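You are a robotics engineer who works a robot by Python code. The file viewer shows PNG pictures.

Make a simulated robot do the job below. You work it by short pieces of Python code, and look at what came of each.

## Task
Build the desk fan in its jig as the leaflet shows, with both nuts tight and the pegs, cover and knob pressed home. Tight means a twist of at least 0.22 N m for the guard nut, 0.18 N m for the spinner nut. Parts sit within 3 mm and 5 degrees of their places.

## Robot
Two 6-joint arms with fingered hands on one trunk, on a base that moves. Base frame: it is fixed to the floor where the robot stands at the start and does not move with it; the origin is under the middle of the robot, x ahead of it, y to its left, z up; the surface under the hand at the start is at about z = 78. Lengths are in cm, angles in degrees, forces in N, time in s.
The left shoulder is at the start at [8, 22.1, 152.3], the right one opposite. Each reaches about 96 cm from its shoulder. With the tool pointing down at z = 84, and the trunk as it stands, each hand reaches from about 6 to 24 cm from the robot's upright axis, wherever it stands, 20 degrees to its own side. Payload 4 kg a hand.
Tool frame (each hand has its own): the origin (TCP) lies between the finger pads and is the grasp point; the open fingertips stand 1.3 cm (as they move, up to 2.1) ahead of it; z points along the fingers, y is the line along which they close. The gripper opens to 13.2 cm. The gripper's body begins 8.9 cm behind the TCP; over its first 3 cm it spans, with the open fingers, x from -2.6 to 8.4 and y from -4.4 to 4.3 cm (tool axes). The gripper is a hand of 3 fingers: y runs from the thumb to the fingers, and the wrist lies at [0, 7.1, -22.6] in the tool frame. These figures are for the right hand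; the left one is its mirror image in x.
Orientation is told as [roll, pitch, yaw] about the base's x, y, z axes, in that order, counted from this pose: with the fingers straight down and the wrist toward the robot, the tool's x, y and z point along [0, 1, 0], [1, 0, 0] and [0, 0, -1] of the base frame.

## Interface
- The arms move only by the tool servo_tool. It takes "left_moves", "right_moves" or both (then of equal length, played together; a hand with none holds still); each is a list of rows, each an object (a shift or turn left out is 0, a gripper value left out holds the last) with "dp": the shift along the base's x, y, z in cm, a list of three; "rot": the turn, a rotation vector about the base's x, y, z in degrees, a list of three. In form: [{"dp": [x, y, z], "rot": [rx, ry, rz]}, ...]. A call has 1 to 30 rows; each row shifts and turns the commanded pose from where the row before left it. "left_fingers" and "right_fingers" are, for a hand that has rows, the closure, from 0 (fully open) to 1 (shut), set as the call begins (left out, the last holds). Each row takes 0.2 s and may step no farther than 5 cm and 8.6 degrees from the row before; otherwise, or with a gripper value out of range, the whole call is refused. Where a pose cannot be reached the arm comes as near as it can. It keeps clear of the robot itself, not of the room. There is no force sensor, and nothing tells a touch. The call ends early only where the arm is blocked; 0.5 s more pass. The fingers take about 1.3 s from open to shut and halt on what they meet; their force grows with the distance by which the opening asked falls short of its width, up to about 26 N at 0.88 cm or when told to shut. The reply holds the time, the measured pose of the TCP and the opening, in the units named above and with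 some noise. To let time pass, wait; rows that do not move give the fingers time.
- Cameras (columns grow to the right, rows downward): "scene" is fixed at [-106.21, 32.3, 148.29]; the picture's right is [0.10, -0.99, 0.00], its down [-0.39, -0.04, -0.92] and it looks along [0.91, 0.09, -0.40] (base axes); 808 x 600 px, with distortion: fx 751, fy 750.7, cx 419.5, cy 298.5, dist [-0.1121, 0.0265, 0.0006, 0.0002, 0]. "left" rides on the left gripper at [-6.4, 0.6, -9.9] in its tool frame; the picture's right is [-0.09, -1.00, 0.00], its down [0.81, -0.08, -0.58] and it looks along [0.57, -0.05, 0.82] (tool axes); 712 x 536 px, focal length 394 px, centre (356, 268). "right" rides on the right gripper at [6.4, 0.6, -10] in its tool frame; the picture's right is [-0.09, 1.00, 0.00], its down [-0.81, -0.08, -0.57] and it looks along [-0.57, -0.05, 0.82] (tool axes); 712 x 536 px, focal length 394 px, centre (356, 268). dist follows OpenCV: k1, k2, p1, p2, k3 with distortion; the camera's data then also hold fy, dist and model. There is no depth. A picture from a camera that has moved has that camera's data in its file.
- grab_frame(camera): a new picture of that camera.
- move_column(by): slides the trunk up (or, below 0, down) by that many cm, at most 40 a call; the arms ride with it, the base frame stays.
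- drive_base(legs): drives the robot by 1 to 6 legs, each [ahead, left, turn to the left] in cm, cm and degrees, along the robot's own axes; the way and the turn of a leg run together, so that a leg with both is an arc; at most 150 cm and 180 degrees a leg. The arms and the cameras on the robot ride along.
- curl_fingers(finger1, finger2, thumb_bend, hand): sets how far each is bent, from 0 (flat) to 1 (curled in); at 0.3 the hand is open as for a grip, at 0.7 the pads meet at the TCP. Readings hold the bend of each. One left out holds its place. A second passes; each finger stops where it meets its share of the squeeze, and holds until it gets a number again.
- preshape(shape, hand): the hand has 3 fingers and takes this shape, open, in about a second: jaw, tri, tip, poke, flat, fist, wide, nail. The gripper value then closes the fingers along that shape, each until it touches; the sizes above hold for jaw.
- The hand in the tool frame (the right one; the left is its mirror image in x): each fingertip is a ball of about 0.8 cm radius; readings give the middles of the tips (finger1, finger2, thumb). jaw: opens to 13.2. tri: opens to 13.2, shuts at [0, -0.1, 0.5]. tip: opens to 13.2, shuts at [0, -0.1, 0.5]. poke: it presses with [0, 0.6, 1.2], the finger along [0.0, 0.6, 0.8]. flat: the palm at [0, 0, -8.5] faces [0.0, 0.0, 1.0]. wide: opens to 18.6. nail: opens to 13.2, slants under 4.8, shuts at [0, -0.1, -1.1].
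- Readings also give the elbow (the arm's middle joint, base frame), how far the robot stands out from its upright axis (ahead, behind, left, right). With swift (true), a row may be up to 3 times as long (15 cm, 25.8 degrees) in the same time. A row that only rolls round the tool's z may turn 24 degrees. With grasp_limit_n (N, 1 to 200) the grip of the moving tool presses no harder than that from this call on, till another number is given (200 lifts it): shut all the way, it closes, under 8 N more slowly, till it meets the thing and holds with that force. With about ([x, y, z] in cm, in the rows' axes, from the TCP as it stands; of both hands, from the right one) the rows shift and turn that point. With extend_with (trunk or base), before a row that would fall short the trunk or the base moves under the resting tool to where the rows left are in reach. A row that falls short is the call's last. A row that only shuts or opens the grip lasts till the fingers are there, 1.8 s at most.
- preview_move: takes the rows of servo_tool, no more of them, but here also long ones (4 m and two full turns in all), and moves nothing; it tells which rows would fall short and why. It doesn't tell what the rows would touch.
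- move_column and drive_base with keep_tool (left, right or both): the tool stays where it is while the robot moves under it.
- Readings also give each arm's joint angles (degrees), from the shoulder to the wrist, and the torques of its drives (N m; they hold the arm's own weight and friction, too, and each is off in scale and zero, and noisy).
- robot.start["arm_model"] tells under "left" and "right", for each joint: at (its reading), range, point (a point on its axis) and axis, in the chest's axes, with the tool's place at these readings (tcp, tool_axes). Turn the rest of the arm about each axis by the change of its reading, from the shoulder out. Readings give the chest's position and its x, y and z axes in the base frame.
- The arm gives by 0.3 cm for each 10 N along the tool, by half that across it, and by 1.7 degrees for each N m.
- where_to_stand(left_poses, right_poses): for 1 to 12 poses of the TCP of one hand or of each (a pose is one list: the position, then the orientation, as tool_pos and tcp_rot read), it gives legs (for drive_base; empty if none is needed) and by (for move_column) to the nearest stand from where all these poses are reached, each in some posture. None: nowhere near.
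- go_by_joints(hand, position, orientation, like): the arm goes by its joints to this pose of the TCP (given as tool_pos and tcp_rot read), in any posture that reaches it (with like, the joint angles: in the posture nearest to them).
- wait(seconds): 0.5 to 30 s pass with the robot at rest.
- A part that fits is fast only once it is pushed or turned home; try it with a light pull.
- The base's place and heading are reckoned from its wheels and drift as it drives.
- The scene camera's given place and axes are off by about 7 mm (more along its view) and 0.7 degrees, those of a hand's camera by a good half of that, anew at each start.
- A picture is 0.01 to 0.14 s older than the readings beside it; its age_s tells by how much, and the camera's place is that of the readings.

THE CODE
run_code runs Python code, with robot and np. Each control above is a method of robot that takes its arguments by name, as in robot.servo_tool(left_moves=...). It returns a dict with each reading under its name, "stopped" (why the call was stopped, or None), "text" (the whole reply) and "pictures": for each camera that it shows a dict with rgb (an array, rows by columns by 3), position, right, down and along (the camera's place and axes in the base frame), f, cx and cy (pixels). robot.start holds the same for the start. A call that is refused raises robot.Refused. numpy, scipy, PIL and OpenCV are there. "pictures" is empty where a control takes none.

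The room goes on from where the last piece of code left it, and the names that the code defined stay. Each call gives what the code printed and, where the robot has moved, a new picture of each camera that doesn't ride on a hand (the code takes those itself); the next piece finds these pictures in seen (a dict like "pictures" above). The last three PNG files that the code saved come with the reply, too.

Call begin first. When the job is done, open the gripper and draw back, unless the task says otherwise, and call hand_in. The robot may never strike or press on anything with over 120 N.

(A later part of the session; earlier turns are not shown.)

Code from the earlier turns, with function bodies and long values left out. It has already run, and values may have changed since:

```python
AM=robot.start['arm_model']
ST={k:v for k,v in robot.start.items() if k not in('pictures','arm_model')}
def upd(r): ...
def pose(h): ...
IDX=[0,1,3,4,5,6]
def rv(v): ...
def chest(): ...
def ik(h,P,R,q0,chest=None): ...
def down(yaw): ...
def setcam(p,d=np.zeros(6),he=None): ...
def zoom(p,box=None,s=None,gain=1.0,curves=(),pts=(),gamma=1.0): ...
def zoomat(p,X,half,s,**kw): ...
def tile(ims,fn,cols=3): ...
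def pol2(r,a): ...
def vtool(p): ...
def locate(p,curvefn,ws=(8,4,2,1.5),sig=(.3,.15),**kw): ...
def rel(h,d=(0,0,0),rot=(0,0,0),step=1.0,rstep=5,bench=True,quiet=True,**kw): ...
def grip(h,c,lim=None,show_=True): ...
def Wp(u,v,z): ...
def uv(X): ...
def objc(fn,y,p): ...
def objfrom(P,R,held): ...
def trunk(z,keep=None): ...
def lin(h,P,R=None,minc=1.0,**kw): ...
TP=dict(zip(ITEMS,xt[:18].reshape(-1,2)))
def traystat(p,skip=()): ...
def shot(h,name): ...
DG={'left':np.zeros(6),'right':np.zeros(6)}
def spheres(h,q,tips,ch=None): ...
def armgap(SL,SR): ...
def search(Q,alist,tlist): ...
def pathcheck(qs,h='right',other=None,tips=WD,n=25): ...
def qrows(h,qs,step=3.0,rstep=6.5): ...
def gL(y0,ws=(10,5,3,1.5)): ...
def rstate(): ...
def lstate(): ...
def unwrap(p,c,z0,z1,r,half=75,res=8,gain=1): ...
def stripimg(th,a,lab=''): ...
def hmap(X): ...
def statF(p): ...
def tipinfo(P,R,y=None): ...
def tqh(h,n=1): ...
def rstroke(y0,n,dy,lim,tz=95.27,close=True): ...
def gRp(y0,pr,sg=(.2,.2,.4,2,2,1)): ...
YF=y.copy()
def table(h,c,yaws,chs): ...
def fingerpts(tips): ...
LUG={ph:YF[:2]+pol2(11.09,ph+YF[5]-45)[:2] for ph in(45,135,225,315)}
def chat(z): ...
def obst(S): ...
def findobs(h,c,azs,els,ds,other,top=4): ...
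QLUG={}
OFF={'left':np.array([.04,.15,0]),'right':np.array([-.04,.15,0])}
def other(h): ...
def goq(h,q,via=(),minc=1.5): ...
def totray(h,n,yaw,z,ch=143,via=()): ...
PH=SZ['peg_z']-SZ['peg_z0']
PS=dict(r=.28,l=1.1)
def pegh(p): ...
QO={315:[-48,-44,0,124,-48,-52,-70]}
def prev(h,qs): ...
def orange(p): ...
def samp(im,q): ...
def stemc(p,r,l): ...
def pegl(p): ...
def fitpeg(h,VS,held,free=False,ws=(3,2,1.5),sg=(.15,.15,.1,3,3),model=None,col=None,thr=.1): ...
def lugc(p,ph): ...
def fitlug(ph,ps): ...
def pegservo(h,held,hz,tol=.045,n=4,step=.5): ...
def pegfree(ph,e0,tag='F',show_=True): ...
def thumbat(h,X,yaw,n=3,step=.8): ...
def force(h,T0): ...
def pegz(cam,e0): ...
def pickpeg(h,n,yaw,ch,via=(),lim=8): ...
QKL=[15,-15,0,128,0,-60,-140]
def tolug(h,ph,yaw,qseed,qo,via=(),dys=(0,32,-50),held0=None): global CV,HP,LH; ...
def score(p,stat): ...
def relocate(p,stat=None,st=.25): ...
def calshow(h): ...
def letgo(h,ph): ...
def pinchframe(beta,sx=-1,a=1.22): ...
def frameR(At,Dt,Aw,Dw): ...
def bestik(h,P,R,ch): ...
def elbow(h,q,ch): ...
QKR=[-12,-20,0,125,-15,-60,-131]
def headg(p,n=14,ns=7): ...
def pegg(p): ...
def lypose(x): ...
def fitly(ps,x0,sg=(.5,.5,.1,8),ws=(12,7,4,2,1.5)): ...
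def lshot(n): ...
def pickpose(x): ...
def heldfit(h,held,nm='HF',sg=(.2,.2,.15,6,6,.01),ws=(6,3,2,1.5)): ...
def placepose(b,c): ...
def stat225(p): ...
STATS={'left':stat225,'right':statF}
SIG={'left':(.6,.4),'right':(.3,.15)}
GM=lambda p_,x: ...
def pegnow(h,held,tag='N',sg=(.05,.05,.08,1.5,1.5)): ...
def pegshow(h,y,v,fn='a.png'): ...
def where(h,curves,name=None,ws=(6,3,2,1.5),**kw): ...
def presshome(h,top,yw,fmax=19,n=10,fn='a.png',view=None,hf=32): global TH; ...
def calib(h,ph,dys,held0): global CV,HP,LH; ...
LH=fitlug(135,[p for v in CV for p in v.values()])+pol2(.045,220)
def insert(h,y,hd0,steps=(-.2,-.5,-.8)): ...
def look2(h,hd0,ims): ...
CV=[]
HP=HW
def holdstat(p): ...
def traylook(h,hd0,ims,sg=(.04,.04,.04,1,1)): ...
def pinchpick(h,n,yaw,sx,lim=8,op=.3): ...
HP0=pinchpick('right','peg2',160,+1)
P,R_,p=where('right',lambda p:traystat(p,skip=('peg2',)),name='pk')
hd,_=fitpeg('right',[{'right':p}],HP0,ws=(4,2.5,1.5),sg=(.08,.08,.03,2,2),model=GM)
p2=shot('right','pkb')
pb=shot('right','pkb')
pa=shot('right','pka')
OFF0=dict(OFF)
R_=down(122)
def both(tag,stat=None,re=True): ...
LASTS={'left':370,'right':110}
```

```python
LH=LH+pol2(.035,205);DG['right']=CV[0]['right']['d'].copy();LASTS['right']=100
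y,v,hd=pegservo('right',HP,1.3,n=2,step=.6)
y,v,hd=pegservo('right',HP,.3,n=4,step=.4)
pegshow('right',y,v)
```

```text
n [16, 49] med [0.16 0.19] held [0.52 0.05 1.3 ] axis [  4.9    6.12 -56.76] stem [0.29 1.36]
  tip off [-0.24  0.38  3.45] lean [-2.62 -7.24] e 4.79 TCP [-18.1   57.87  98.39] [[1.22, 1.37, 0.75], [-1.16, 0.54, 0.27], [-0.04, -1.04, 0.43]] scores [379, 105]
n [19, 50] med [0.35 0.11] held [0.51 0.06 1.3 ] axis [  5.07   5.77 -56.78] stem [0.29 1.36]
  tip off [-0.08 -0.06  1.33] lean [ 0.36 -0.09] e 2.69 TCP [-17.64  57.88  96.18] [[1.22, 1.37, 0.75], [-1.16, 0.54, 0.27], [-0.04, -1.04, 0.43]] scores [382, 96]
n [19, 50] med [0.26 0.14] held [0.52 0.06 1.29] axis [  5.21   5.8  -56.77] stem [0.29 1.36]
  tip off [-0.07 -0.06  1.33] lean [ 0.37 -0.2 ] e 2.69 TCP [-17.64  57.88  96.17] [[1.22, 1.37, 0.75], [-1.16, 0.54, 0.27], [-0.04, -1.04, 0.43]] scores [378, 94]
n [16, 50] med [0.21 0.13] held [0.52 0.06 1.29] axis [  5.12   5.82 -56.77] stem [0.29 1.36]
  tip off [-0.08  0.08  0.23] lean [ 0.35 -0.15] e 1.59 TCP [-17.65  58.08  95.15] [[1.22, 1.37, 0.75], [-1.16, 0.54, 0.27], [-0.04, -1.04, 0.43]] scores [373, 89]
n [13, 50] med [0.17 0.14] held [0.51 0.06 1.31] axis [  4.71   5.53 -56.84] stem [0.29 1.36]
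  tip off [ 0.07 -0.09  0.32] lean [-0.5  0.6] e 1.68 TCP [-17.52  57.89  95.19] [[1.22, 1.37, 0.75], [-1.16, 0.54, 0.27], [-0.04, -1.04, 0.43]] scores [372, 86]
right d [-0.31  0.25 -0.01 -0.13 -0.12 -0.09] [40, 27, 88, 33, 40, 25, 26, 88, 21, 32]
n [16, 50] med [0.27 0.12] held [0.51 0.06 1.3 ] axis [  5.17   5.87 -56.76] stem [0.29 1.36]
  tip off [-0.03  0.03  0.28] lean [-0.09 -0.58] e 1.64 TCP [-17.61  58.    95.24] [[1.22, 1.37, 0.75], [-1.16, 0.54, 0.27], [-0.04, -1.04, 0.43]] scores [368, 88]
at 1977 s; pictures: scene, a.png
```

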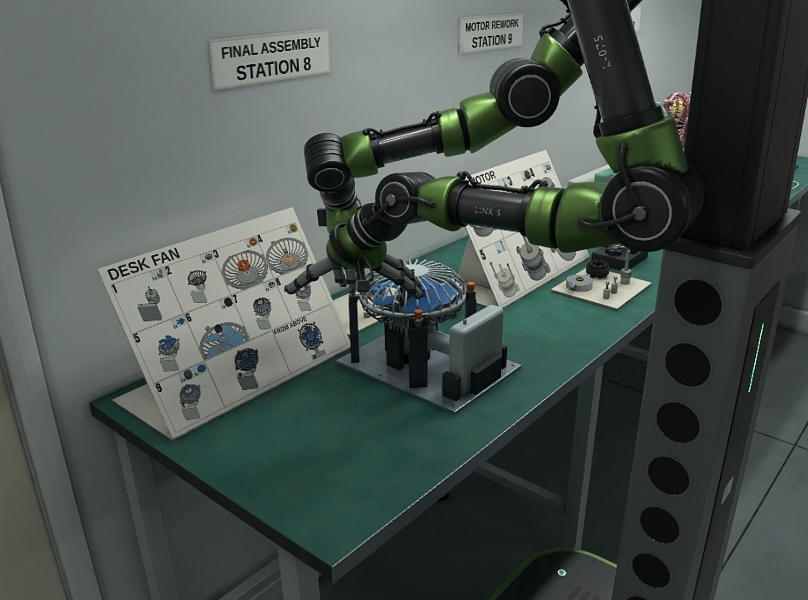

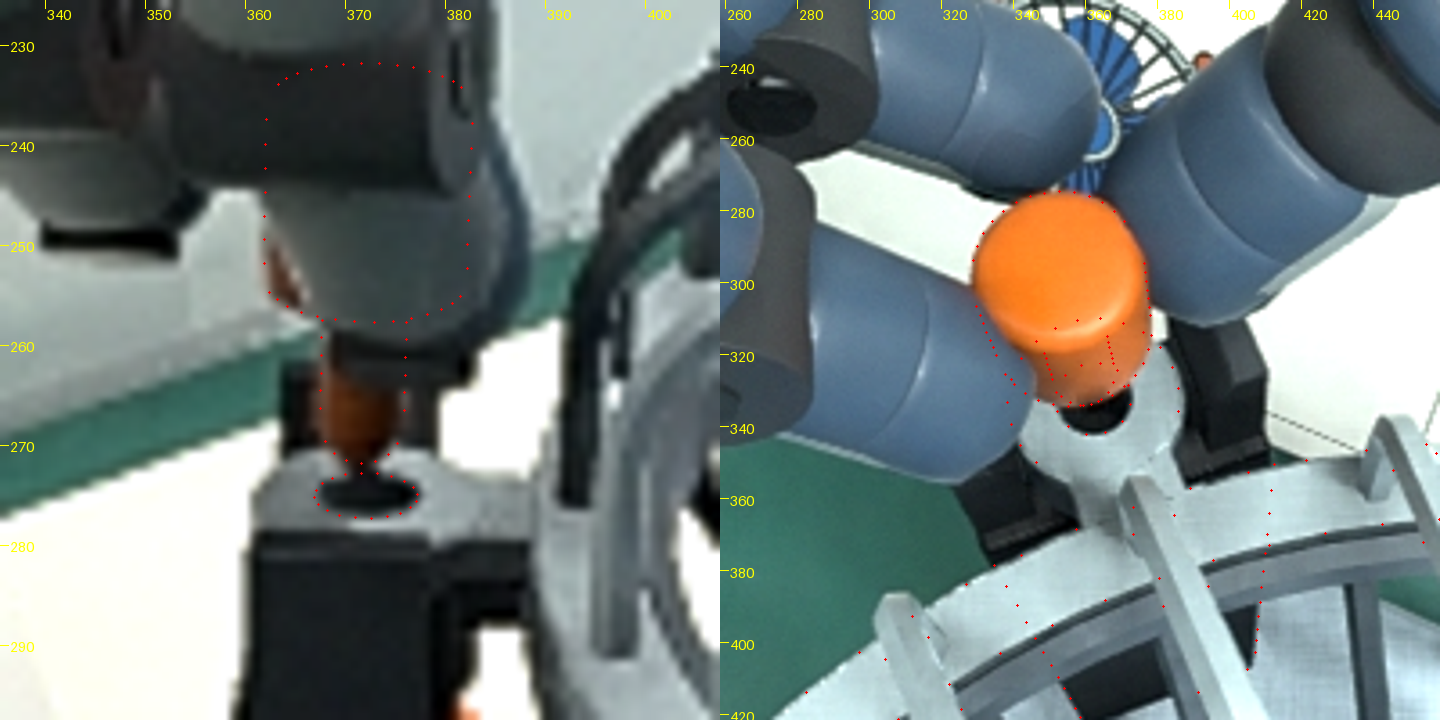

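```python
def look2(h,hd0,ims,sg=(.1,.1,.12,3,3)):
    o=other(h);v=both('N');h1,_=fitpeg(h,[v],hd0,ws=(5,3,2,1.5),sg=sg,model=GM)
    y=objfrom(*vtool(v[h]),h1);a=rv(y[3:])[:,2]
    print('   tip',y[:3]-a*PS['l']-LH,'lean',a[:2]*57.3,'TCP',uv(pose(h)[0]),ST[h+'_fingertips'],[round(score(p,STATS[c])) for c,p in v.items()])
    ims+=[zoomat(v[o],Wp(*LH)+[0,0,1],36,6.5,gain=1.6,curves=[np.concatenate(objc(pegg,y,v[o]))]),zoom(v[h],(285,235,425,375),3.35,gain=1.5,curves=[np.concatenate(objc(pegg,y,v[h]))])]
    return y,v,h1
ims=[];h1=hd
for d in((.015,-.015,-.5),(0,0,-.3)):
    rel('right',d,step=.1);y,v,h1=look2('right',h1,ims)
    if np.abs(h1[0]-hd[0]).max()>.15: print('STOP');break
tile(ims[0::2]+ims[1::2],'a.png',len(ims)//2)
```

```text
right d [-0.17  0.15 -0.08 -0.05 -0.25 -0.2 ] [55, 82, 23, 55, 81, 82, 31, 82, 80, 41]
n [18, 53] med [0.45 0.24] held [0.52 0.06 1.34] axis [  3.51   5.51 -56.93] stem [0.29 1.36]
   tip [ 0.07 -0.06 -0.25] lean [-0.66  1.03] TCP [-17.49  57.87  94.82] [[1.22, 1.37, 0.75], [-1.16, 0.54, 0.27], [-0.04, -1.04, 0.43]] [368, 82]
n [5, 54] med [0.62 0.23] held [0.46 0.07 1.37] axis [  4.25   5.42 -56.88] stem [0.29 1.36]
   tip [ 0.01 -0.   -0.48] lean [-0.17  0.44] TCP [-17.44  57.74  94.5 ] [[1.22, 1.37, 0.75], [-1.16, 0.54, 0.27], [-0.04, -1.04, 0.43]] [368, 75]
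at 1981 s; pictures: scene, a.png
```

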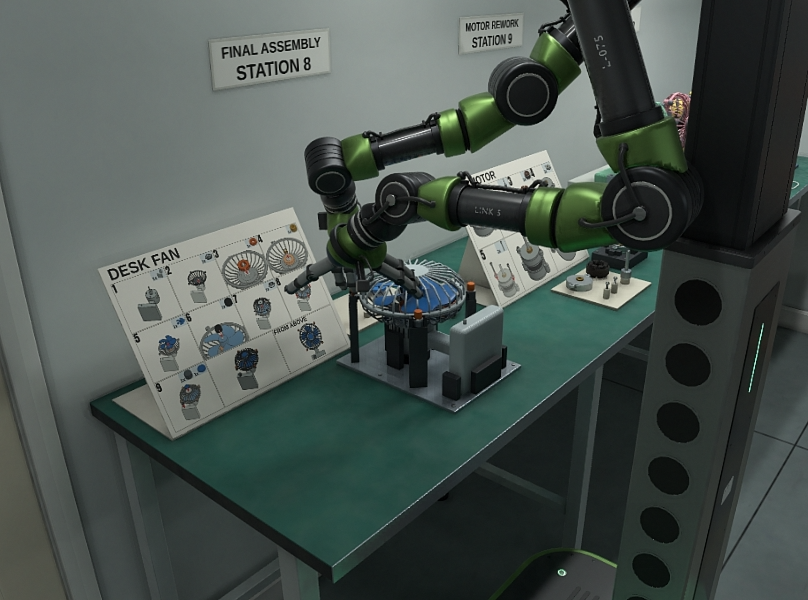

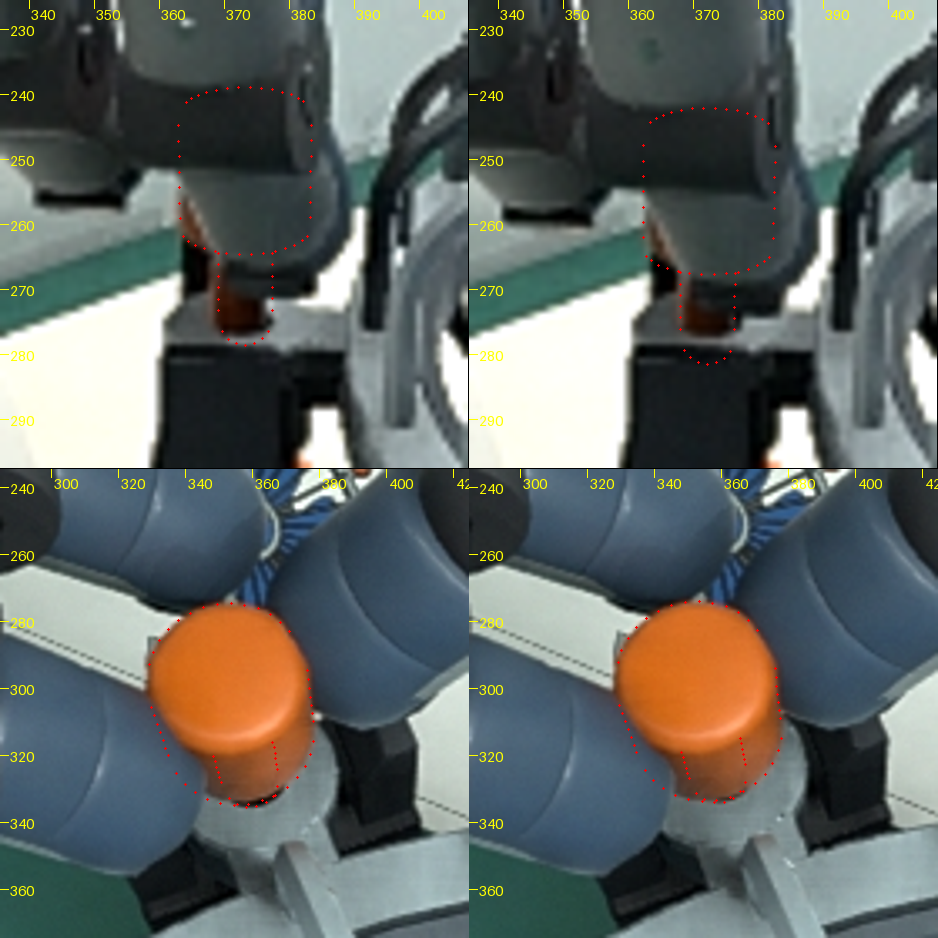

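```python
ims=[]
rel('right',(-.02,.02,-.3),step=.1);y,v,h1=look2('right',h1,ims)
tile(ims,'a.png',2)
```

```text
right d [-0.08  0.27 -0.08 -0.02 -0.11 -0.17] [47, 73, 19, 16, 56, 73, 22, 71, 25, 73]
n [0, 55] med [-1.    0.15] held [0.52 0.06 1.3 ] axis [  3.49   6.91 -56.77] stem [0.29 1.36]
   tip [-0.01  0.04 -0.68] lean [-1.77  0.24] TCP [-17.72  57.91  94.17] [[1.22, 1.37, 0.75], [-1.16, 0.54, 0.27], [-0.04, -1.04, 0.43]] [364, 73]
at 1983 s; pictures: scene, a.png
```

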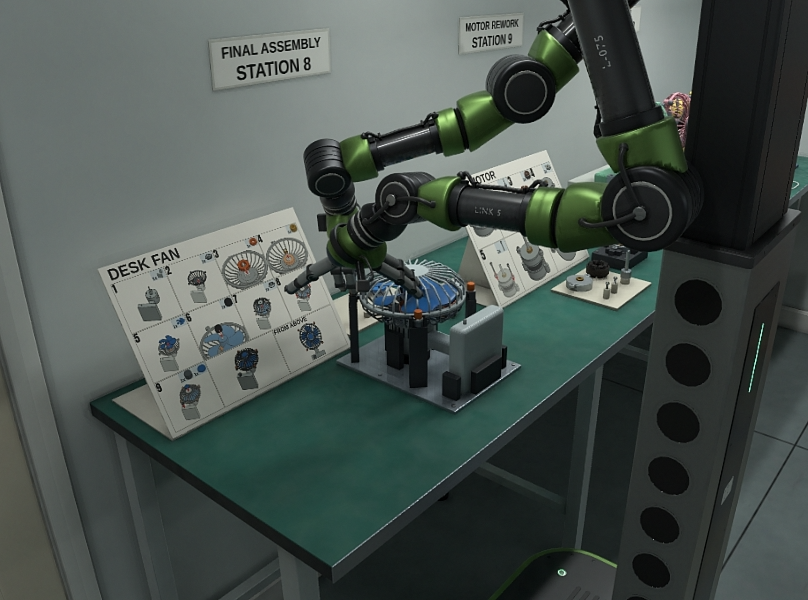

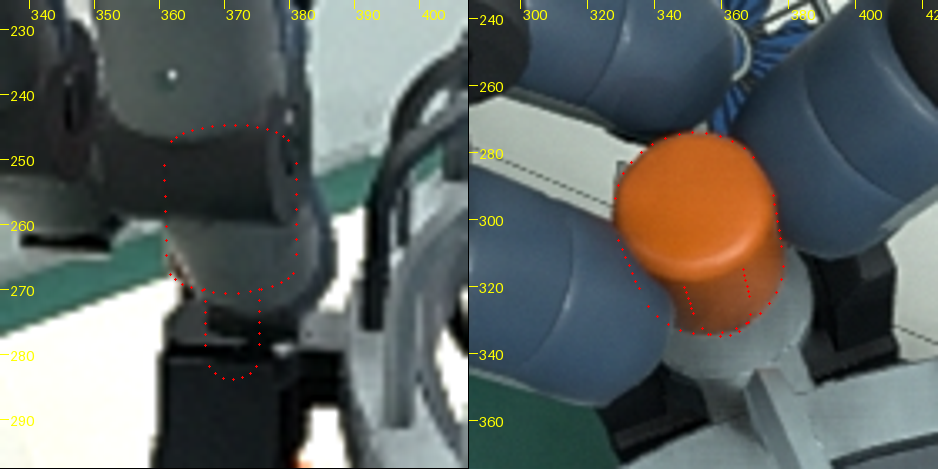

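```python
import inspect
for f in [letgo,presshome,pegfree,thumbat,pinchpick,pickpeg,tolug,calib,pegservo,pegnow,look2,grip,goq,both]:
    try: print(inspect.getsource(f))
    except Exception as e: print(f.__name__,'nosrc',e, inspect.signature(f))
print(OFF,OFF0,LH,DG)
print(pose('right'))
```

```text
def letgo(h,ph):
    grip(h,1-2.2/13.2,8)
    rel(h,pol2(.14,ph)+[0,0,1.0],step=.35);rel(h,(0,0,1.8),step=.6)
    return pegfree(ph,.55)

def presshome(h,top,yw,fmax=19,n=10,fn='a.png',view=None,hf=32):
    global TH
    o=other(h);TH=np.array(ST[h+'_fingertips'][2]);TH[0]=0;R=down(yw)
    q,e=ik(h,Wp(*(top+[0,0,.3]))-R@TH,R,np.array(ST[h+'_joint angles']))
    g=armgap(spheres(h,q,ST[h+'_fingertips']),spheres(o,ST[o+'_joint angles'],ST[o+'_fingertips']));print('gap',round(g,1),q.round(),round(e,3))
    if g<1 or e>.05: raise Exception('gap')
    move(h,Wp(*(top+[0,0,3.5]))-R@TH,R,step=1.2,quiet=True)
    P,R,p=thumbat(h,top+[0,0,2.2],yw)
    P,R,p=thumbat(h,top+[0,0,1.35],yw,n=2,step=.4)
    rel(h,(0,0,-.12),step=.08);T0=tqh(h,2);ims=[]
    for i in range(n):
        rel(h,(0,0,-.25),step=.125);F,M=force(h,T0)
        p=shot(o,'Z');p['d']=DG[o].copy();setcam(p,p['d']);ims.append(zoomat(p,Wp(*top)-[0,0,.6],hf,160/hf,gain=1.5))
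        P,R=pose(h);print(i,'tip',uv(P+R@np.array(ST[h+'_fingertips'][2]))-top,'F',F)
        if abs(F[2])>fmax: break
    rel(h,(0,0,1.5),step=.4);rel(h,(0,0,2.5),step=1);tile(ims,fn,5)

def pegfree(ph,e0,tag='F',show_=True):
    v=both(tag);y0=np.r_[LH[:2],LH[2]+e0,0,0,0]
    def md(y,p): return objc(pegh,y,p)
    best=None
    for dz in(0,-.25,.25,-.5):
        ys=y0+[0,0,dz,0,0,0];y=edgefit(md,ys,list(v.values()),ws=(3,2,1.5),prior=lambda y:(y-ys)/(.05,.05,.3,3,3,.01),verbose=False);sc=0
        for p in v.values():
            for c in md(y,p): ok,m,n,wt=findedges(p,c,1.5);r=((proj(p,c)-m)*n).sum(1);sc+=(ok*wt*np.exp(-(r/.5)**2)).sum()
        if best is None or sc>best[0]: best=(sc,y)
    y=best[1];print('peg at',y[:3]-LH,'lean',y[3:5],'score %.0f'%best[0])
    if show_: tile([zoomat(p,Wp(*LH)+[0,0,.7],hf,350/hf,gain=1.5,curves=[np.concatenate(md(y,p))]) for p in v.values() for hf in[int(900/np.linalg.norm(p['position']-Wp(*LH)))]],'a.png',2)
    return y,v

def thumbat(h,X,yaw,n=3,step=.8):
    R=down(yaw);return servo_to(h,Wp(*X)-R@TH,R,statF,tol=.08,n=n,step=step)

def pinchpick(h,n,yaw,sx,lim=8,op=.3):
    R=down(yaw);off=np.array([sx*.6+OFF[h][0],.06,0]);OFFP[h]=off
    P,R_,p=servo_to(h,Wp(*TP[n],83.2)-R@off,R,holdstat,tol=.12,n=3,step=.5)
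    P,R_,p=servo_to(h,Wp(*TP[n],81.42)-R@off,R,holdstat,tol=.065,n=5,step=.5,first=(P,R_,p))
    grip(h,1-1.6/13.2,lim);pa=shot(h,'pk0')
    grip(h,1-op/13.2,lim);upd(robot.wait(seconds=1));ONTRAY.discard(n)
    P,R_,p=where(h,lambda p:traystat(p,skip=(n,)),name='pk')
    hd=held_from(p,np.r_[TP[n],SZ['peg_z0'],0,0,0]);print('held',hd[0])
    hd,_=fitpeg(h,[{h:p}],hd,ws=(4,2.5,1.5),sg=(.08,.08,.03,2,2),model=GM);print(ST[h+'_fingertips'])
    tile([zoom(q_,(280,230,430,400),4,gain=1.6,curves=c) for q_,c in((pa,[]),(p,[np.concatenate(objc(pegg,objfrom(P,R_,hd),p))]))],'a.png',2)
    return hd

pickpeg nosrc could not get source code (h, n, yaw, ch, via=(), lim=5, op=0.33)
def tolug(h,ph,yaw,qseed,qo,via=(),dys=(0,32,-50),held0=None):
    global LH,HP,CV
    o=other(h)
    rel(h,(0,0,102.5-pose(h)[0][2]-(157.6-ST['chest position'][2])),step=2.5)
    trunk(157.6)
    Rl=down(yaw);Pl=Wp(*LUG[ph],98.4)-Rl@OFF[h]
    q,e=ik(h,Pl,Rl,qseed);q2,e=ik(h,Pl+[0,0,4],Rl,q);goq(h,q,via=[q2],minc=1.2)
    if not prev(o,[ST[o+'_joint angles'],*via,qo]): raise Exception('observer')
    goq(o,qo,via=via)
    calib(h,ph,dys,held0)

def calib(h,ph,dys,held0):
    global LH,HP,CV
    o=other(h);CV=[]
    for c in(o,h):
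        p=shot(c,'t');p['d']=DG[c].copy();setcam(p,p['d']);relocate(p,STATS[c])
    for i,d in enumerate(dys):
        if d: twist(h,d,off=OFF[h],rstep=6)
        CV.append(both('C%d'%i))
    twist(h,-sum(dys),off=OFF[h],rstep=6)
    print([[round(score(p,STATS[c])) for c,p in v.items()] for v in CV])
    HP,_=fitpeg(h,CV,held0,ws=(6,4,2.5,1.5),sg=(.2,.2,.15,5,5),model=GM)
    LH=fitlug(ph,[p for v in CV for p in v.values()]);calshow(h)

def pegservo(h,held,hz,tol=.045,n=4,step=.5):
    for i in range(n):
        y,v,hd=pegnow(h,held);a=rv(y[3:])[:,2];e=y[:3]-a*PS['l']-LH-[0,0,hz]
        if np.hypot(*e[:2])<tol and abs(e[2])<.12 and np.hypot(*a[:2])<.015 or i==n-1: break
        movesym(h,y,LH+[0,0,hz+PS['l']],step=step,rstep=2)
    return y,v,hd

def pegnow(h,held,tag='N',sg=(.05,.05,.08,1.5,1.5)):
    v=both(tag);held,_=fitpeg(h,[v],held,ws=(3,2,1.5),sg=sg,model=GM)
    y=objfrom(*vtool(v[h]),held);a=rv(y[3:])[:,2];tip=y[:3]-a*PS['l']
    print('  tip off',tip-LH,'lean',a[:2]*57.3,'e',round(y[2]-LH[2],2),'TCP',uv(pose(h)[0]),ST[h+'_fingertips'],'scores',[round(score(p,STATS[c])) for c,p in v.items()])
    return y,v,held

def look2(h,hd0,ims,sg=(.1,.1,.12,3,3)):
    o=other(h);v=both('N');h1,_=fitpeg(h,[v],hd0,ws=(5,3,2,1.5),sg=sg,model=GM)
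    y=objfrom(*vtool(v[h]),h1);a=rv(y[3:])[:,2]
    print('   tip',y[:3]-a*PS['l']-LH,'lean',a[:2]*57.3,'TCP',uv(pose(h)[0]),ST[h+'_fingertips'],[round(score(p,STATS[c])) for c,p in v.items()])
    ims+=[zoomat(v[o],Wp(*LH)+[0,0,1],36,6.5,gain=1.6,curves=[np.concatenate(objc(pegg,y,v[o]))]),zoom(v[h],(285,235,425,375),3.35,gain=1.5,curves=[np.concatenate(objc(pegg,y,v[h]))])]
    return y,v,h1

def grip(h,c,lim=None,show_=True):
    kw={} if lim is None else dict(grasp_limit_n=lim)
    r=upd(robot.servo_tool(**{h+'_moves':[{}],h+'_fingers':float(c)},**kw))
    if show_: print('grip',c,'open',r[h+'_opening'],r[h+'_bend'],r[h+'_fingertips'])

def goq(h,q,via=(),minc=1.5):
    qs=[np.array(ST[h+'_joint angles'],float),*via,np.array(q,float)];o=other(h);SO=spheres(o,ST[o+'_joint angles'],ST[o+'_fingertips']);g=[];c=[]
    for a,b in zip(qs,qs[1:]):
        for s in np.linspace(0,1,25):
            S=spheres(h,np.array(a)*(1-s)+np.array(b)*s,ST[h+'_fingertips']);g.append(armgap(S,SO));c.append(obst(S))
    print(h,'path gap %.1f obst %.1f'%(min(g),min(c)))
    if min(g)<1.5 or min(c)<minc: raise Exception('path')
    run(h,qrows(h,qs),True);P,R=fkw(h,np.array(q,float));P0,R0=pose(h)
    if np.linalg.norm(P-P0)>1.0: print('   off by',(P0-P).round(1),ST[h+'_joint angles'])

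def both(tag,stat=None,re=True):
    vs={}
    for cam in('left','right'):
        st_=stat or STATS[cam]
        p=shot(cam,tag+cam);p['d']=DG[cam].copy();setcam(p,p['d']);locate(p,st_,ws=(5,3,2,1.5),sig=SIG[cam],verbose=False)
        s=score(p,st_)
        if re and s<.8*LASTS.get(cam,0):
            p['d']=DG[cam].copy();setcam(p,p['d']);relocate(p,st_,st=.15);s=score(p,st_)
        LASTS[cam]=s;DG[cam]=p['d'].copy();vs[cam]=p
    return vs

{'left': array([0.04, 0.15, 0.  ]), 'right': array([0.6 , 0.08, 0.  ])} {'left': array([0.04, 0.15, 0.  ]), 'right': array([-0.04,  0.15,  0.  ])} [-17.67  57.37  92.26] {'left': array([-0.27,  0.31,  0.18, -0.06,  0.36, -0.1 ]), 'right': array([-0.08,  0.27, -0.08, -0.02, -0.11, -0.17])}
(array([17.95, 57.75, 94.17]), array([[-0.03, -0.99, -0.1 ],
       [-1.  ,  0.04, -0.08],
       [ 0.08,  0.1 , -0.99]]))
at 1983 s; pictures: none, as the robot has not moved
```

```python
ims=[]
y,v,h1=look2('right',HP,ims)
print('e',y[2]-LH[2])
tile(ims,'a.png',2)
```

```text
n [0, 53] med [-1.    0.17] held [0.51 0.06 1.31] axis [  3.35   6.62 -56.82] stem [0.29 1.36]
   tip [-0.01  0.03 -0.7 ] lean [-1.61  0.52] TCP [-17.71  57.9   94.16] [[1.22, 1.37, 0.75], [-1.16, 0.54, 0.27], [-0.04, -1.04, 0.43]] [364, 72]
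e 0.6557429193777438
at 1984 s; pictures: scene, a.png
```

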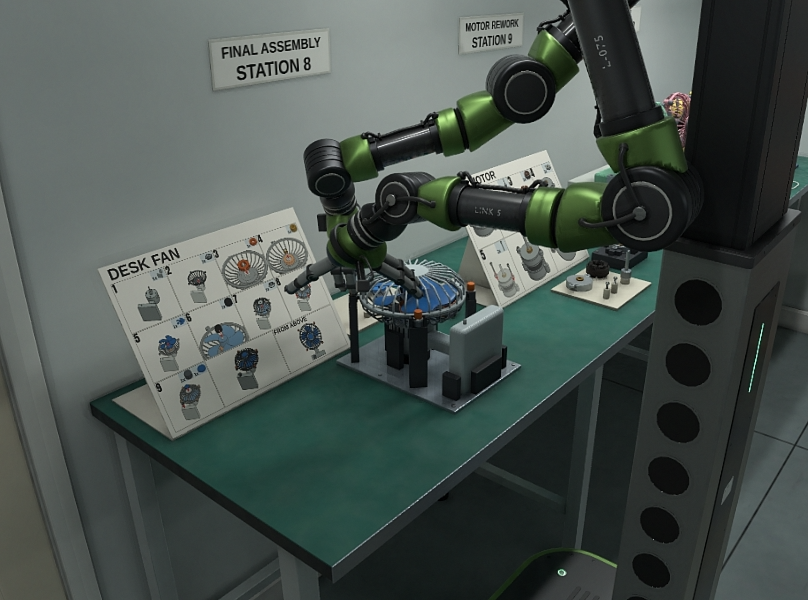

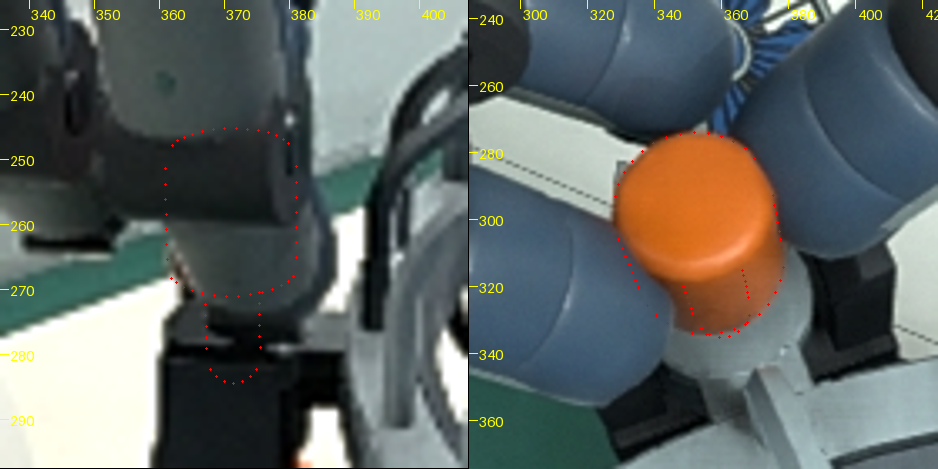

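```python
grip('right',1-2.4/13.2,8)
p=shot('right','t');pl=shot('left','t2')
print(ST['right_fingertips'],uv(pose('right')[0]))
tile([zoom(p,(265,215,445,395),3,gain=1.5),zoom(pl,(330,220,410,300),6.75,gain=1.5)],'a.png',2)
```

```text
grip 0.8181818181818181 open 2.45 [0.63, 0.63, 0.62] [[1.23, 1.99, 0.52], [-1.23, 2.01, 0.51], [0.04, -2.04, 0.38]]
[[1.23, 1.99, 0.52], [-1.23, 2.01, 0.51], [0.04, -2.04, 0.38]] [-17.69  58.03  94.13]
at 1987 s; pictures: scene, a.png
```

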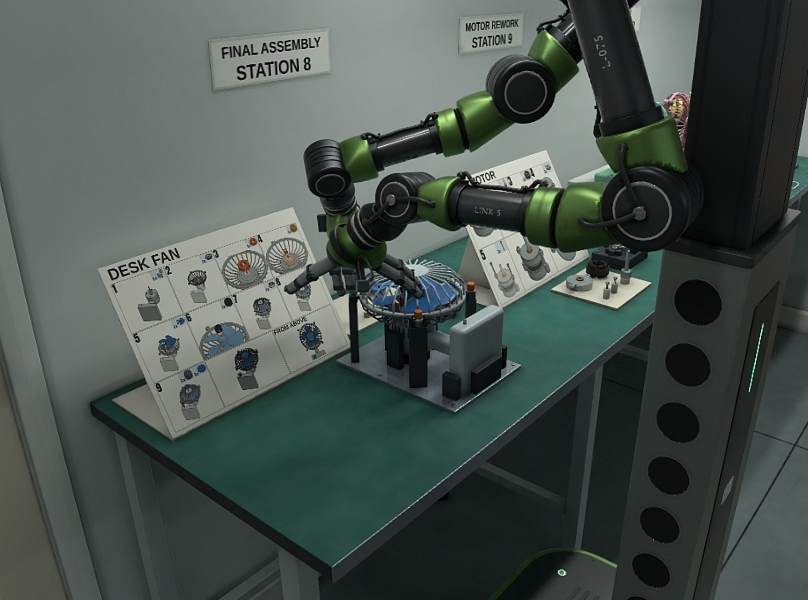

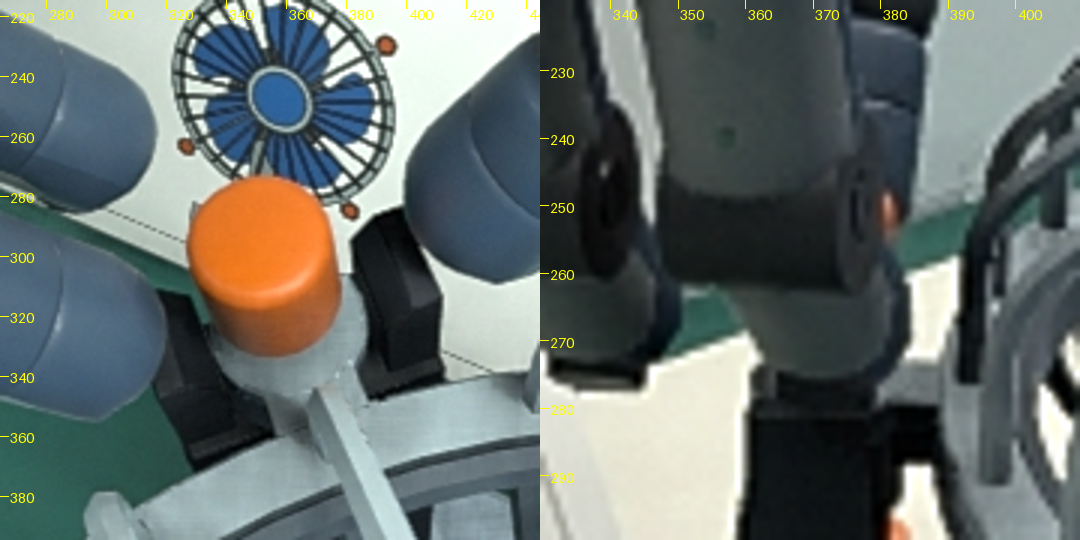

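```python
rel('right',pol2(.14,135)+[0,0,1.0],step=.35);rel('right',(0,0,1.8),step=.6)
y,v=pegfree(135,.6)
```

```text
peg at [-0.05  0.04  0.63] lean [-0.03 -1.77] score 49
at 1990 s; pictures: scene, a.png
```

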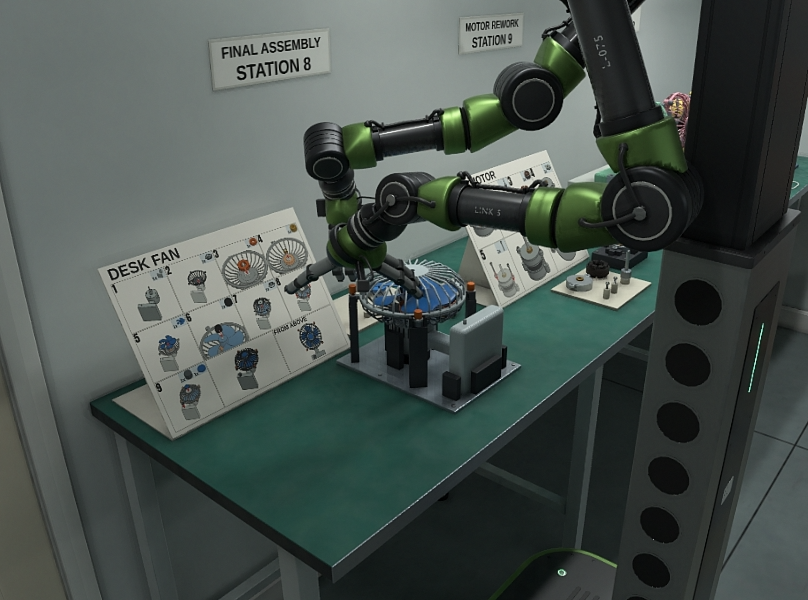

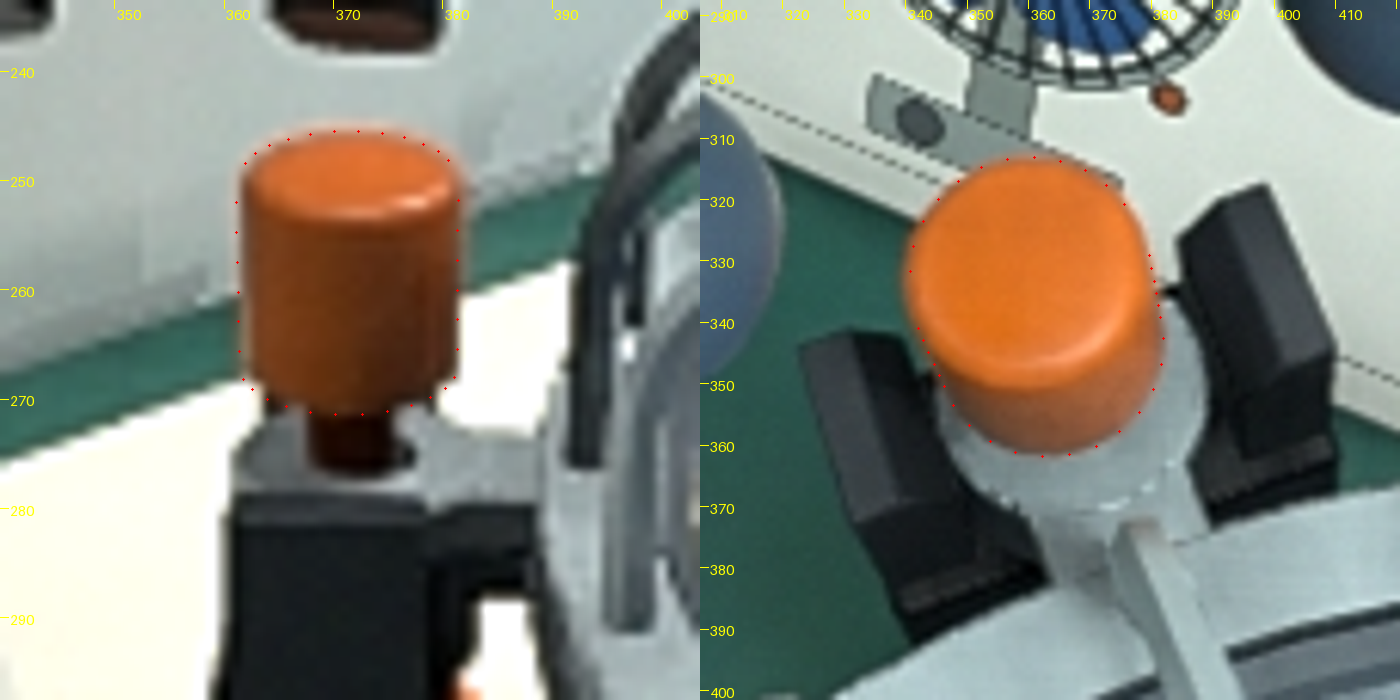

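```python
OFF.update({k:v_.copy() for k,v_ in OFF0.items()})
grip('right',1-4.5/13.2,200)
top=y[:3]+rv(y[3:])[:,2]*PH;print(top)
presshome('right',top,126)
```

```text
grip 0.6590909090909091 open 4.46 [0.57, 0.57, 0.56] [[1.26, 2.96, 0.48], [-1.24, 2.98, 0.55], [0.03, -3.1, 0.37]]
[-17.76  57.42  94.25]
gap 3.7 [-49.  34.   0.  44. -39. -89. -71.] 0.0
 err [-0.39  0.15  1.29] [ 0.09 -0.05 -0.36]
 err [ 0.01  0.01 -0.08] [-0.   -0.04  0.13]
 err [ 0.01  0.02 -0.09] [-0.02 -0.07  0.13]
 err [0.02 0.01 0.77] [-0.   -0.06  0.13]
 err [-0.05  0.05  0.07] [ 0.02 -0.07  0.12]
0 tip [ 0.22 -0.06  1.18] F [-1.51  0.99 -0.93]
1 tip [0.55 0.   0.88] F [-4.3   3.16 -6.46]
2 tip [0.32 0.2  0.82] F [-2.5   2.19 -7.33]
3 tip [ 0.23 -0.01  0.77] F [-1.83  0.97 -8.14]
4 tip [0.3  0.12 0.39] F [ -6.44   5.67 -10.82]
5 tip [0.36 0.16 0.01] F [-2.36  1.32 -6.89]
6 tip [ 0.42  0.11 -0.16] F [-4.39  1.71 -8.44]
7 tip [ 0.47  0.15 -0.17] F [ -6.03   3.27 -13.45]
8 tip [ 0.27  0.3  -0.12] F [ -8.67   3.92 -17.65]
9 tip [ 0.14  0.08 -0.21] F [ -5.77   1.61 -19.48]
at 2020 s; pictures: scene, a.png
```

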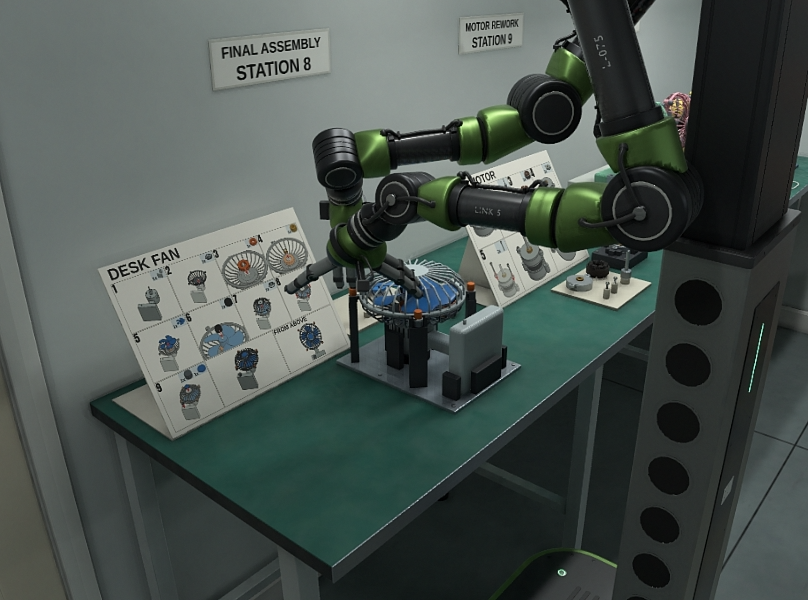

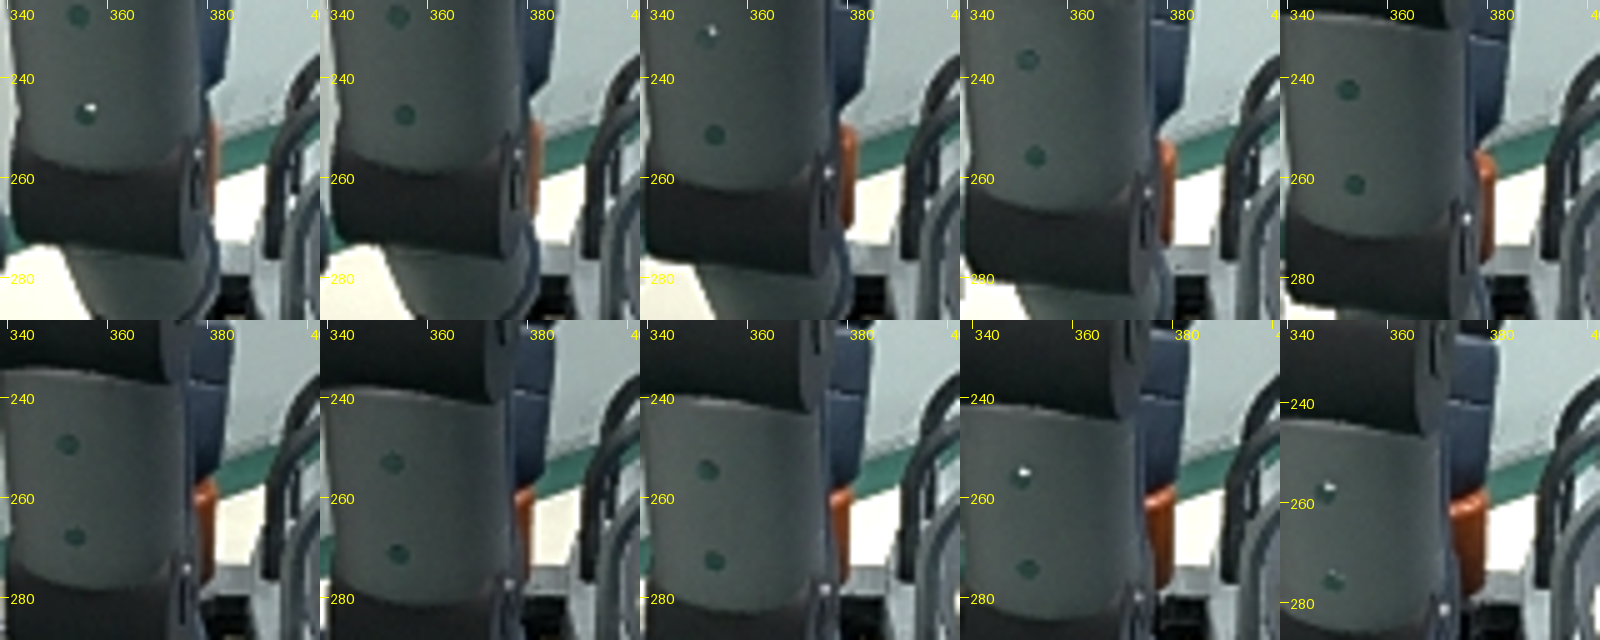

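```python
rel('right',(0,0,1.5),step=.8)
y,v=pegfree(135,.1)
```

```text
right d [-0.22  0.24 -0.22  0.14 -0.11 -0.24] [48, 50, 87, 86, 50, 50, 23, 47, 33, 50]
peg at [-0.04  0.03  0.05] lean [-0.44 -0.25] score 48
at 2022 s; pictures: scene, a.png
```

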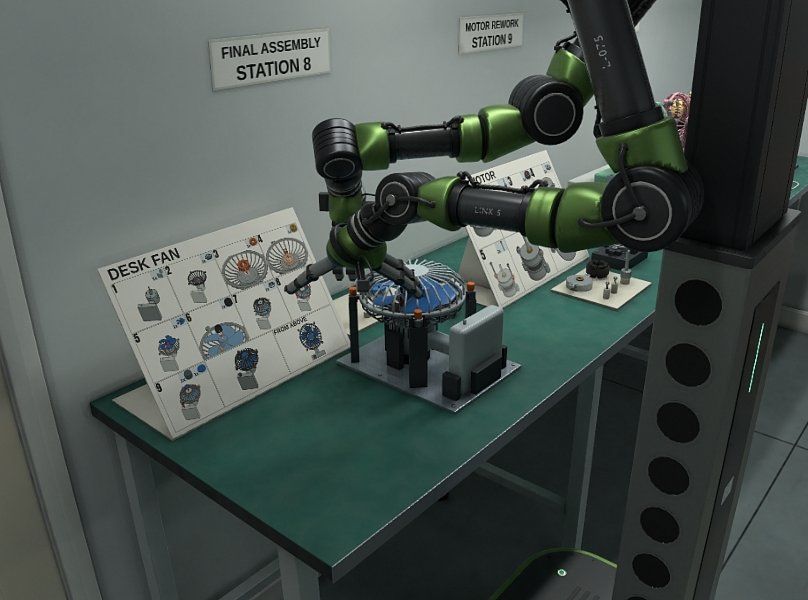

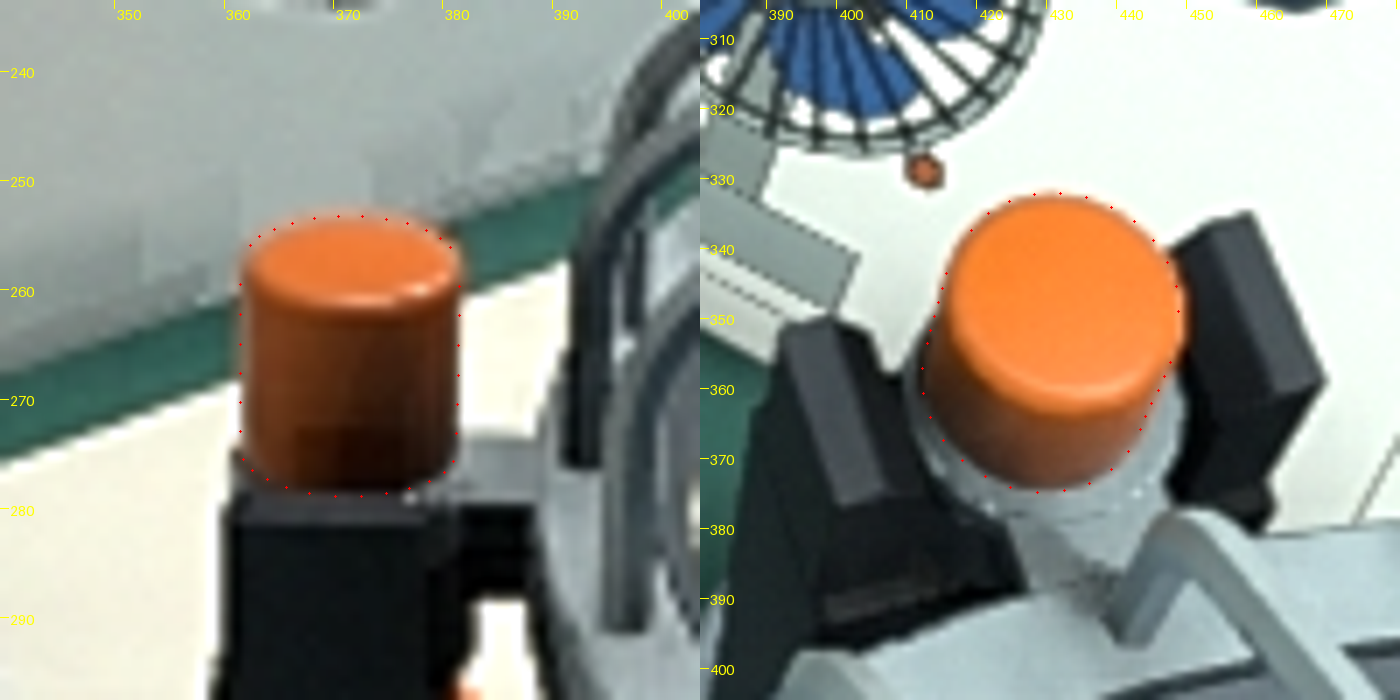

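```python
rel('right',(0,0,4),step=1.5)
print(uv(pose('right')[0]),ST['right_joint angles'])
def pathchk(h,qs,ch=None,qo=None):
    o=other(h);C=chest()
    if ch: c=C[0].copy();c[2]=ch;C=(c,C[1])
    SO=spheres(o,ST[o+'_joint angles'] if qo is None else qo,ST[o+'_fingertips'],C);out=[]
    for a,b in zip(qs,qs[1:]):
        g=[];c=[]
        for s in np.linspace(0,1,25):
            S=spheres(h,np.array(a,float)*(1-s)+np.array(b,float)*s,ST[h+'_fingertips'],C);g.append(armgap(S,SO));c.append(obst(S))
        out.append('gap %.1f obst %.1f'%(min(g),min(c)))
    print(h,out)
pathchk('right',[ST['right_joint angles'],QKR]);print(QKR,QKL)
pathchk('left',[ST['left_joint angles'],QKL])
c,A=chest()
for ch in(142,144,146):
    C=(np.r_[c[:2],ch],A)
    for yaw in(225,232,238,245,255):
        R=down(yaw);off=np.array([-.56,.06,0])
        q,e=ik(h:='left',Wp(*TP['peg1'],81.42)-R@off,R,QLUG[45],C)
        S=spheres('left',q,[[-1.2,2.2,.5],[1.2,2.2,.5],[0,-2.2,.4]],C)
        rg=np.array(AM['left']['range'])
        print(ch,yaw,q.round(),round(e,2),'margin',np.minimum(q-rg[:,0],rg[:,1]-q)[IDX].min().round(),'obst hand %.1f arm %.1f'%(obst(S[24:32]),obst(S[32:])),'gap %.1f'%armgap(S,spheres('right',QKR,ST['right_fingertips'],C)))
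```

```text
[-20.    55.63 103.16] [-49.2, 29.4, 0.0, 65.4, -39.4, -102.4, -82.2]
right ['gap 6.0 obst 1.6']
[-12, -20, 0, 125, -15, -60, -131] [15, -15, 0, 128, 0, -60, -140]
left ['gap 0.2 obst 6.1']
142 225 [-28.  31.   0.  52. -40. -73. -99.] 0.0 margin 42.0 obst hand 1.3 arm 3.6 gap 9.7
142 232 [-28.  33.   0.  49. -40. -77. -93.] 0.0 margin 38.0 obst hand 0.8 arm 4.0 gap 9.7
142 238 [-28.  35.   0.  45. -41. -80. -87.] 0.0 margin 35.0 obst hand 0.6 arm 4.4 gap 9.8
142 245 [-28.  37.   0.  41. -40. -83. -81.] 0.0 margin 32.0 obst hand 0.6 arm 5.0 gap 10.0
142 255 [-28.  41.   0.  34. -39. -86. -71.] 0.0 margin 29.0 obst hand 0.4 arm 6.0 gap 10.5
144 225 [-28.  32.   0.  46. -41. -70. -96.] 0.0 margin 44.0 obst hand 1.3 arm 4.2 gap 9.5
144 232 [-28.  35.   0.  42. -41. -73. -89.] 0.0 margin 40.0 obst hand 0.8 arm 4.6 gap 9.5
144 238 [-28.  37.   0.  38. -41. -76. -84.] 0.0 margin 36.0 obst hand 0.6 arm 5.1 gap 9.6
144 245 [-28.  40.   0.  33. -41. -79. -77.] 0.0 margin 31.0 obst hand 0.6 arm 5.8 gap 9.8
144 255 [-28.  46.   0.  21. -40. -80. -66.] 0.0 margin 19.0 obst hand 0.4 arm 7.1 gap 10.5
146 225 [-28.  34.   0.  39. -42. -66. -93.] 0.0 margin 37.0 obst hand 1.3 arm 4.8 gap 9.3
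146 232 [-28.  37.   0.  34. -42. -69. -86.] 0.0 margin 32.0 obst hand 0.8 arm 5.4 gap 9.3
146 238 [-28.  40.   0.  29. -43. -71. -79.] 0.0 margin 27.0 obst hand 0.6 arm 6.0 gap 9.4
146 245 [-28.  47.   0.  16. -43. -71. -70.] 0.0 margin 14.0 obst hand 0.6 arm 7.1 gap 9.8
146 255 [-28.  49.   0.  12. -40. -75. -62.] 0.77 margin 10.0 obst hand -2.1 arm 7.8 gap 10.3
at 2024 s; pictures: scene
```

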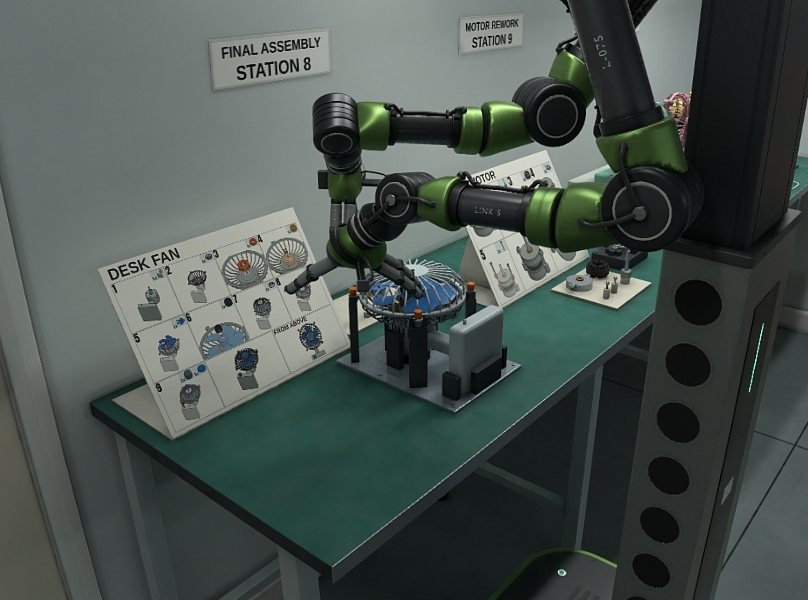

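```python
C=(np.r_[c[:2],143],A)
for yaw in(150,165,180,195,205,215,225,238):
    R=down(yaw);off=np.array([-.56,.06,0]);P=Wp(*TP['peg1'],81.42)-R@off
    q,e=ik('left',P,R,QLUG[45],C)
    S=spheres('left',q,[[-1.2,2.2,.5],[1.2,2.2,.5],[0,-2.2,.4]],C)
    ob=[obst(S[i:i+1]) for i in range(len(S))];i=24+int(np.argmin(ob[24:]))
    ends=[uv(P+R@np.array(x)) for x in([-8.4,.6,-9],[-8.4,2.5,-9],[-8.4,-2,-9])]
    print(yaw,q.round(),round(e,2),'min',round(ob[i],1),i,uv(S[i,:3]),'cam ends r',[round(np.linalg.norm(x[:2]-YF[:2]),1) for x in ends],ends[0])
```

```text
150 [-21.  21.   0.  66.   9. -48. 166.] 0.0 min 0.6 27 [-11.79  71.3   92.22] cam ends r [np.float64(22.9), np.float64(21.5), np.float64(25.0)] [-13.35  72.2   90.42]
165 [ -23.   21.    0.   66.   -6.  -47. -170.] 0.0 min -0.7 27 [-12.26  69.79  92.22] cam ends r [np.float64(21.1), np.float64(19.4), np.float64(23.5)] [-14.    70.26  90.42]
180 [ -25.   23.    0.   64.  -20.  -51. -148.] 0.0 min -0.6 27 [-12.33  68.21  92.22] cam ends r [np.float64(19.1), np.float64(17.3), np.float64(21.7)] [-14.13  68.21  90.42]
195 [ -26.   25.    0.   61.  -30.  -57. -129.] 0.0 min 0.8 27 [-11.98  66.66  92.22] cam ends r [np.float64(17.1), np.float64(15.2), np.float64(19.7)] [-13.72  66.2   90.42]
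205 [ -27.   27.    0.   58.  -35.  -62. -118.] 0.0 min 1.9 27 [-11.53  65.71  92.22] cam ends r [np.float64(15.7), np.float64(13.9), np.float64(18.3)] [-13.17  64.95  90.42]
215 [ -28.   29.    0.   54.  -38.  -67. -107.] 0.0 min 2.2 27 [-10.92  64.84  92.22] cam ends r [np.float64(14.5), np.float64(12.8), np.float64(16.9)] [-12.4   63.81  90.42]
225 [-28.  32.   0.  49. -40. -72. -98.] 0.0 min 1.3 27 [-10.17  64.09  92.22] cam ends r [np.float64(13.4), np.float64(11.9), np.float64(15.5)] [-11.45  62.83  90.42]
238 [-28.  36.   0.  42. -41. -78. -86.] 0.0 min 0.6 27 [-9.03 63.34 92.22] cam ends r [np.float64(12.2), np.float64(11.3), np.float64(13.8)] [-9.99 61.82 90.42]
at 2024 s; pictures: none, as the robot has not moved
```

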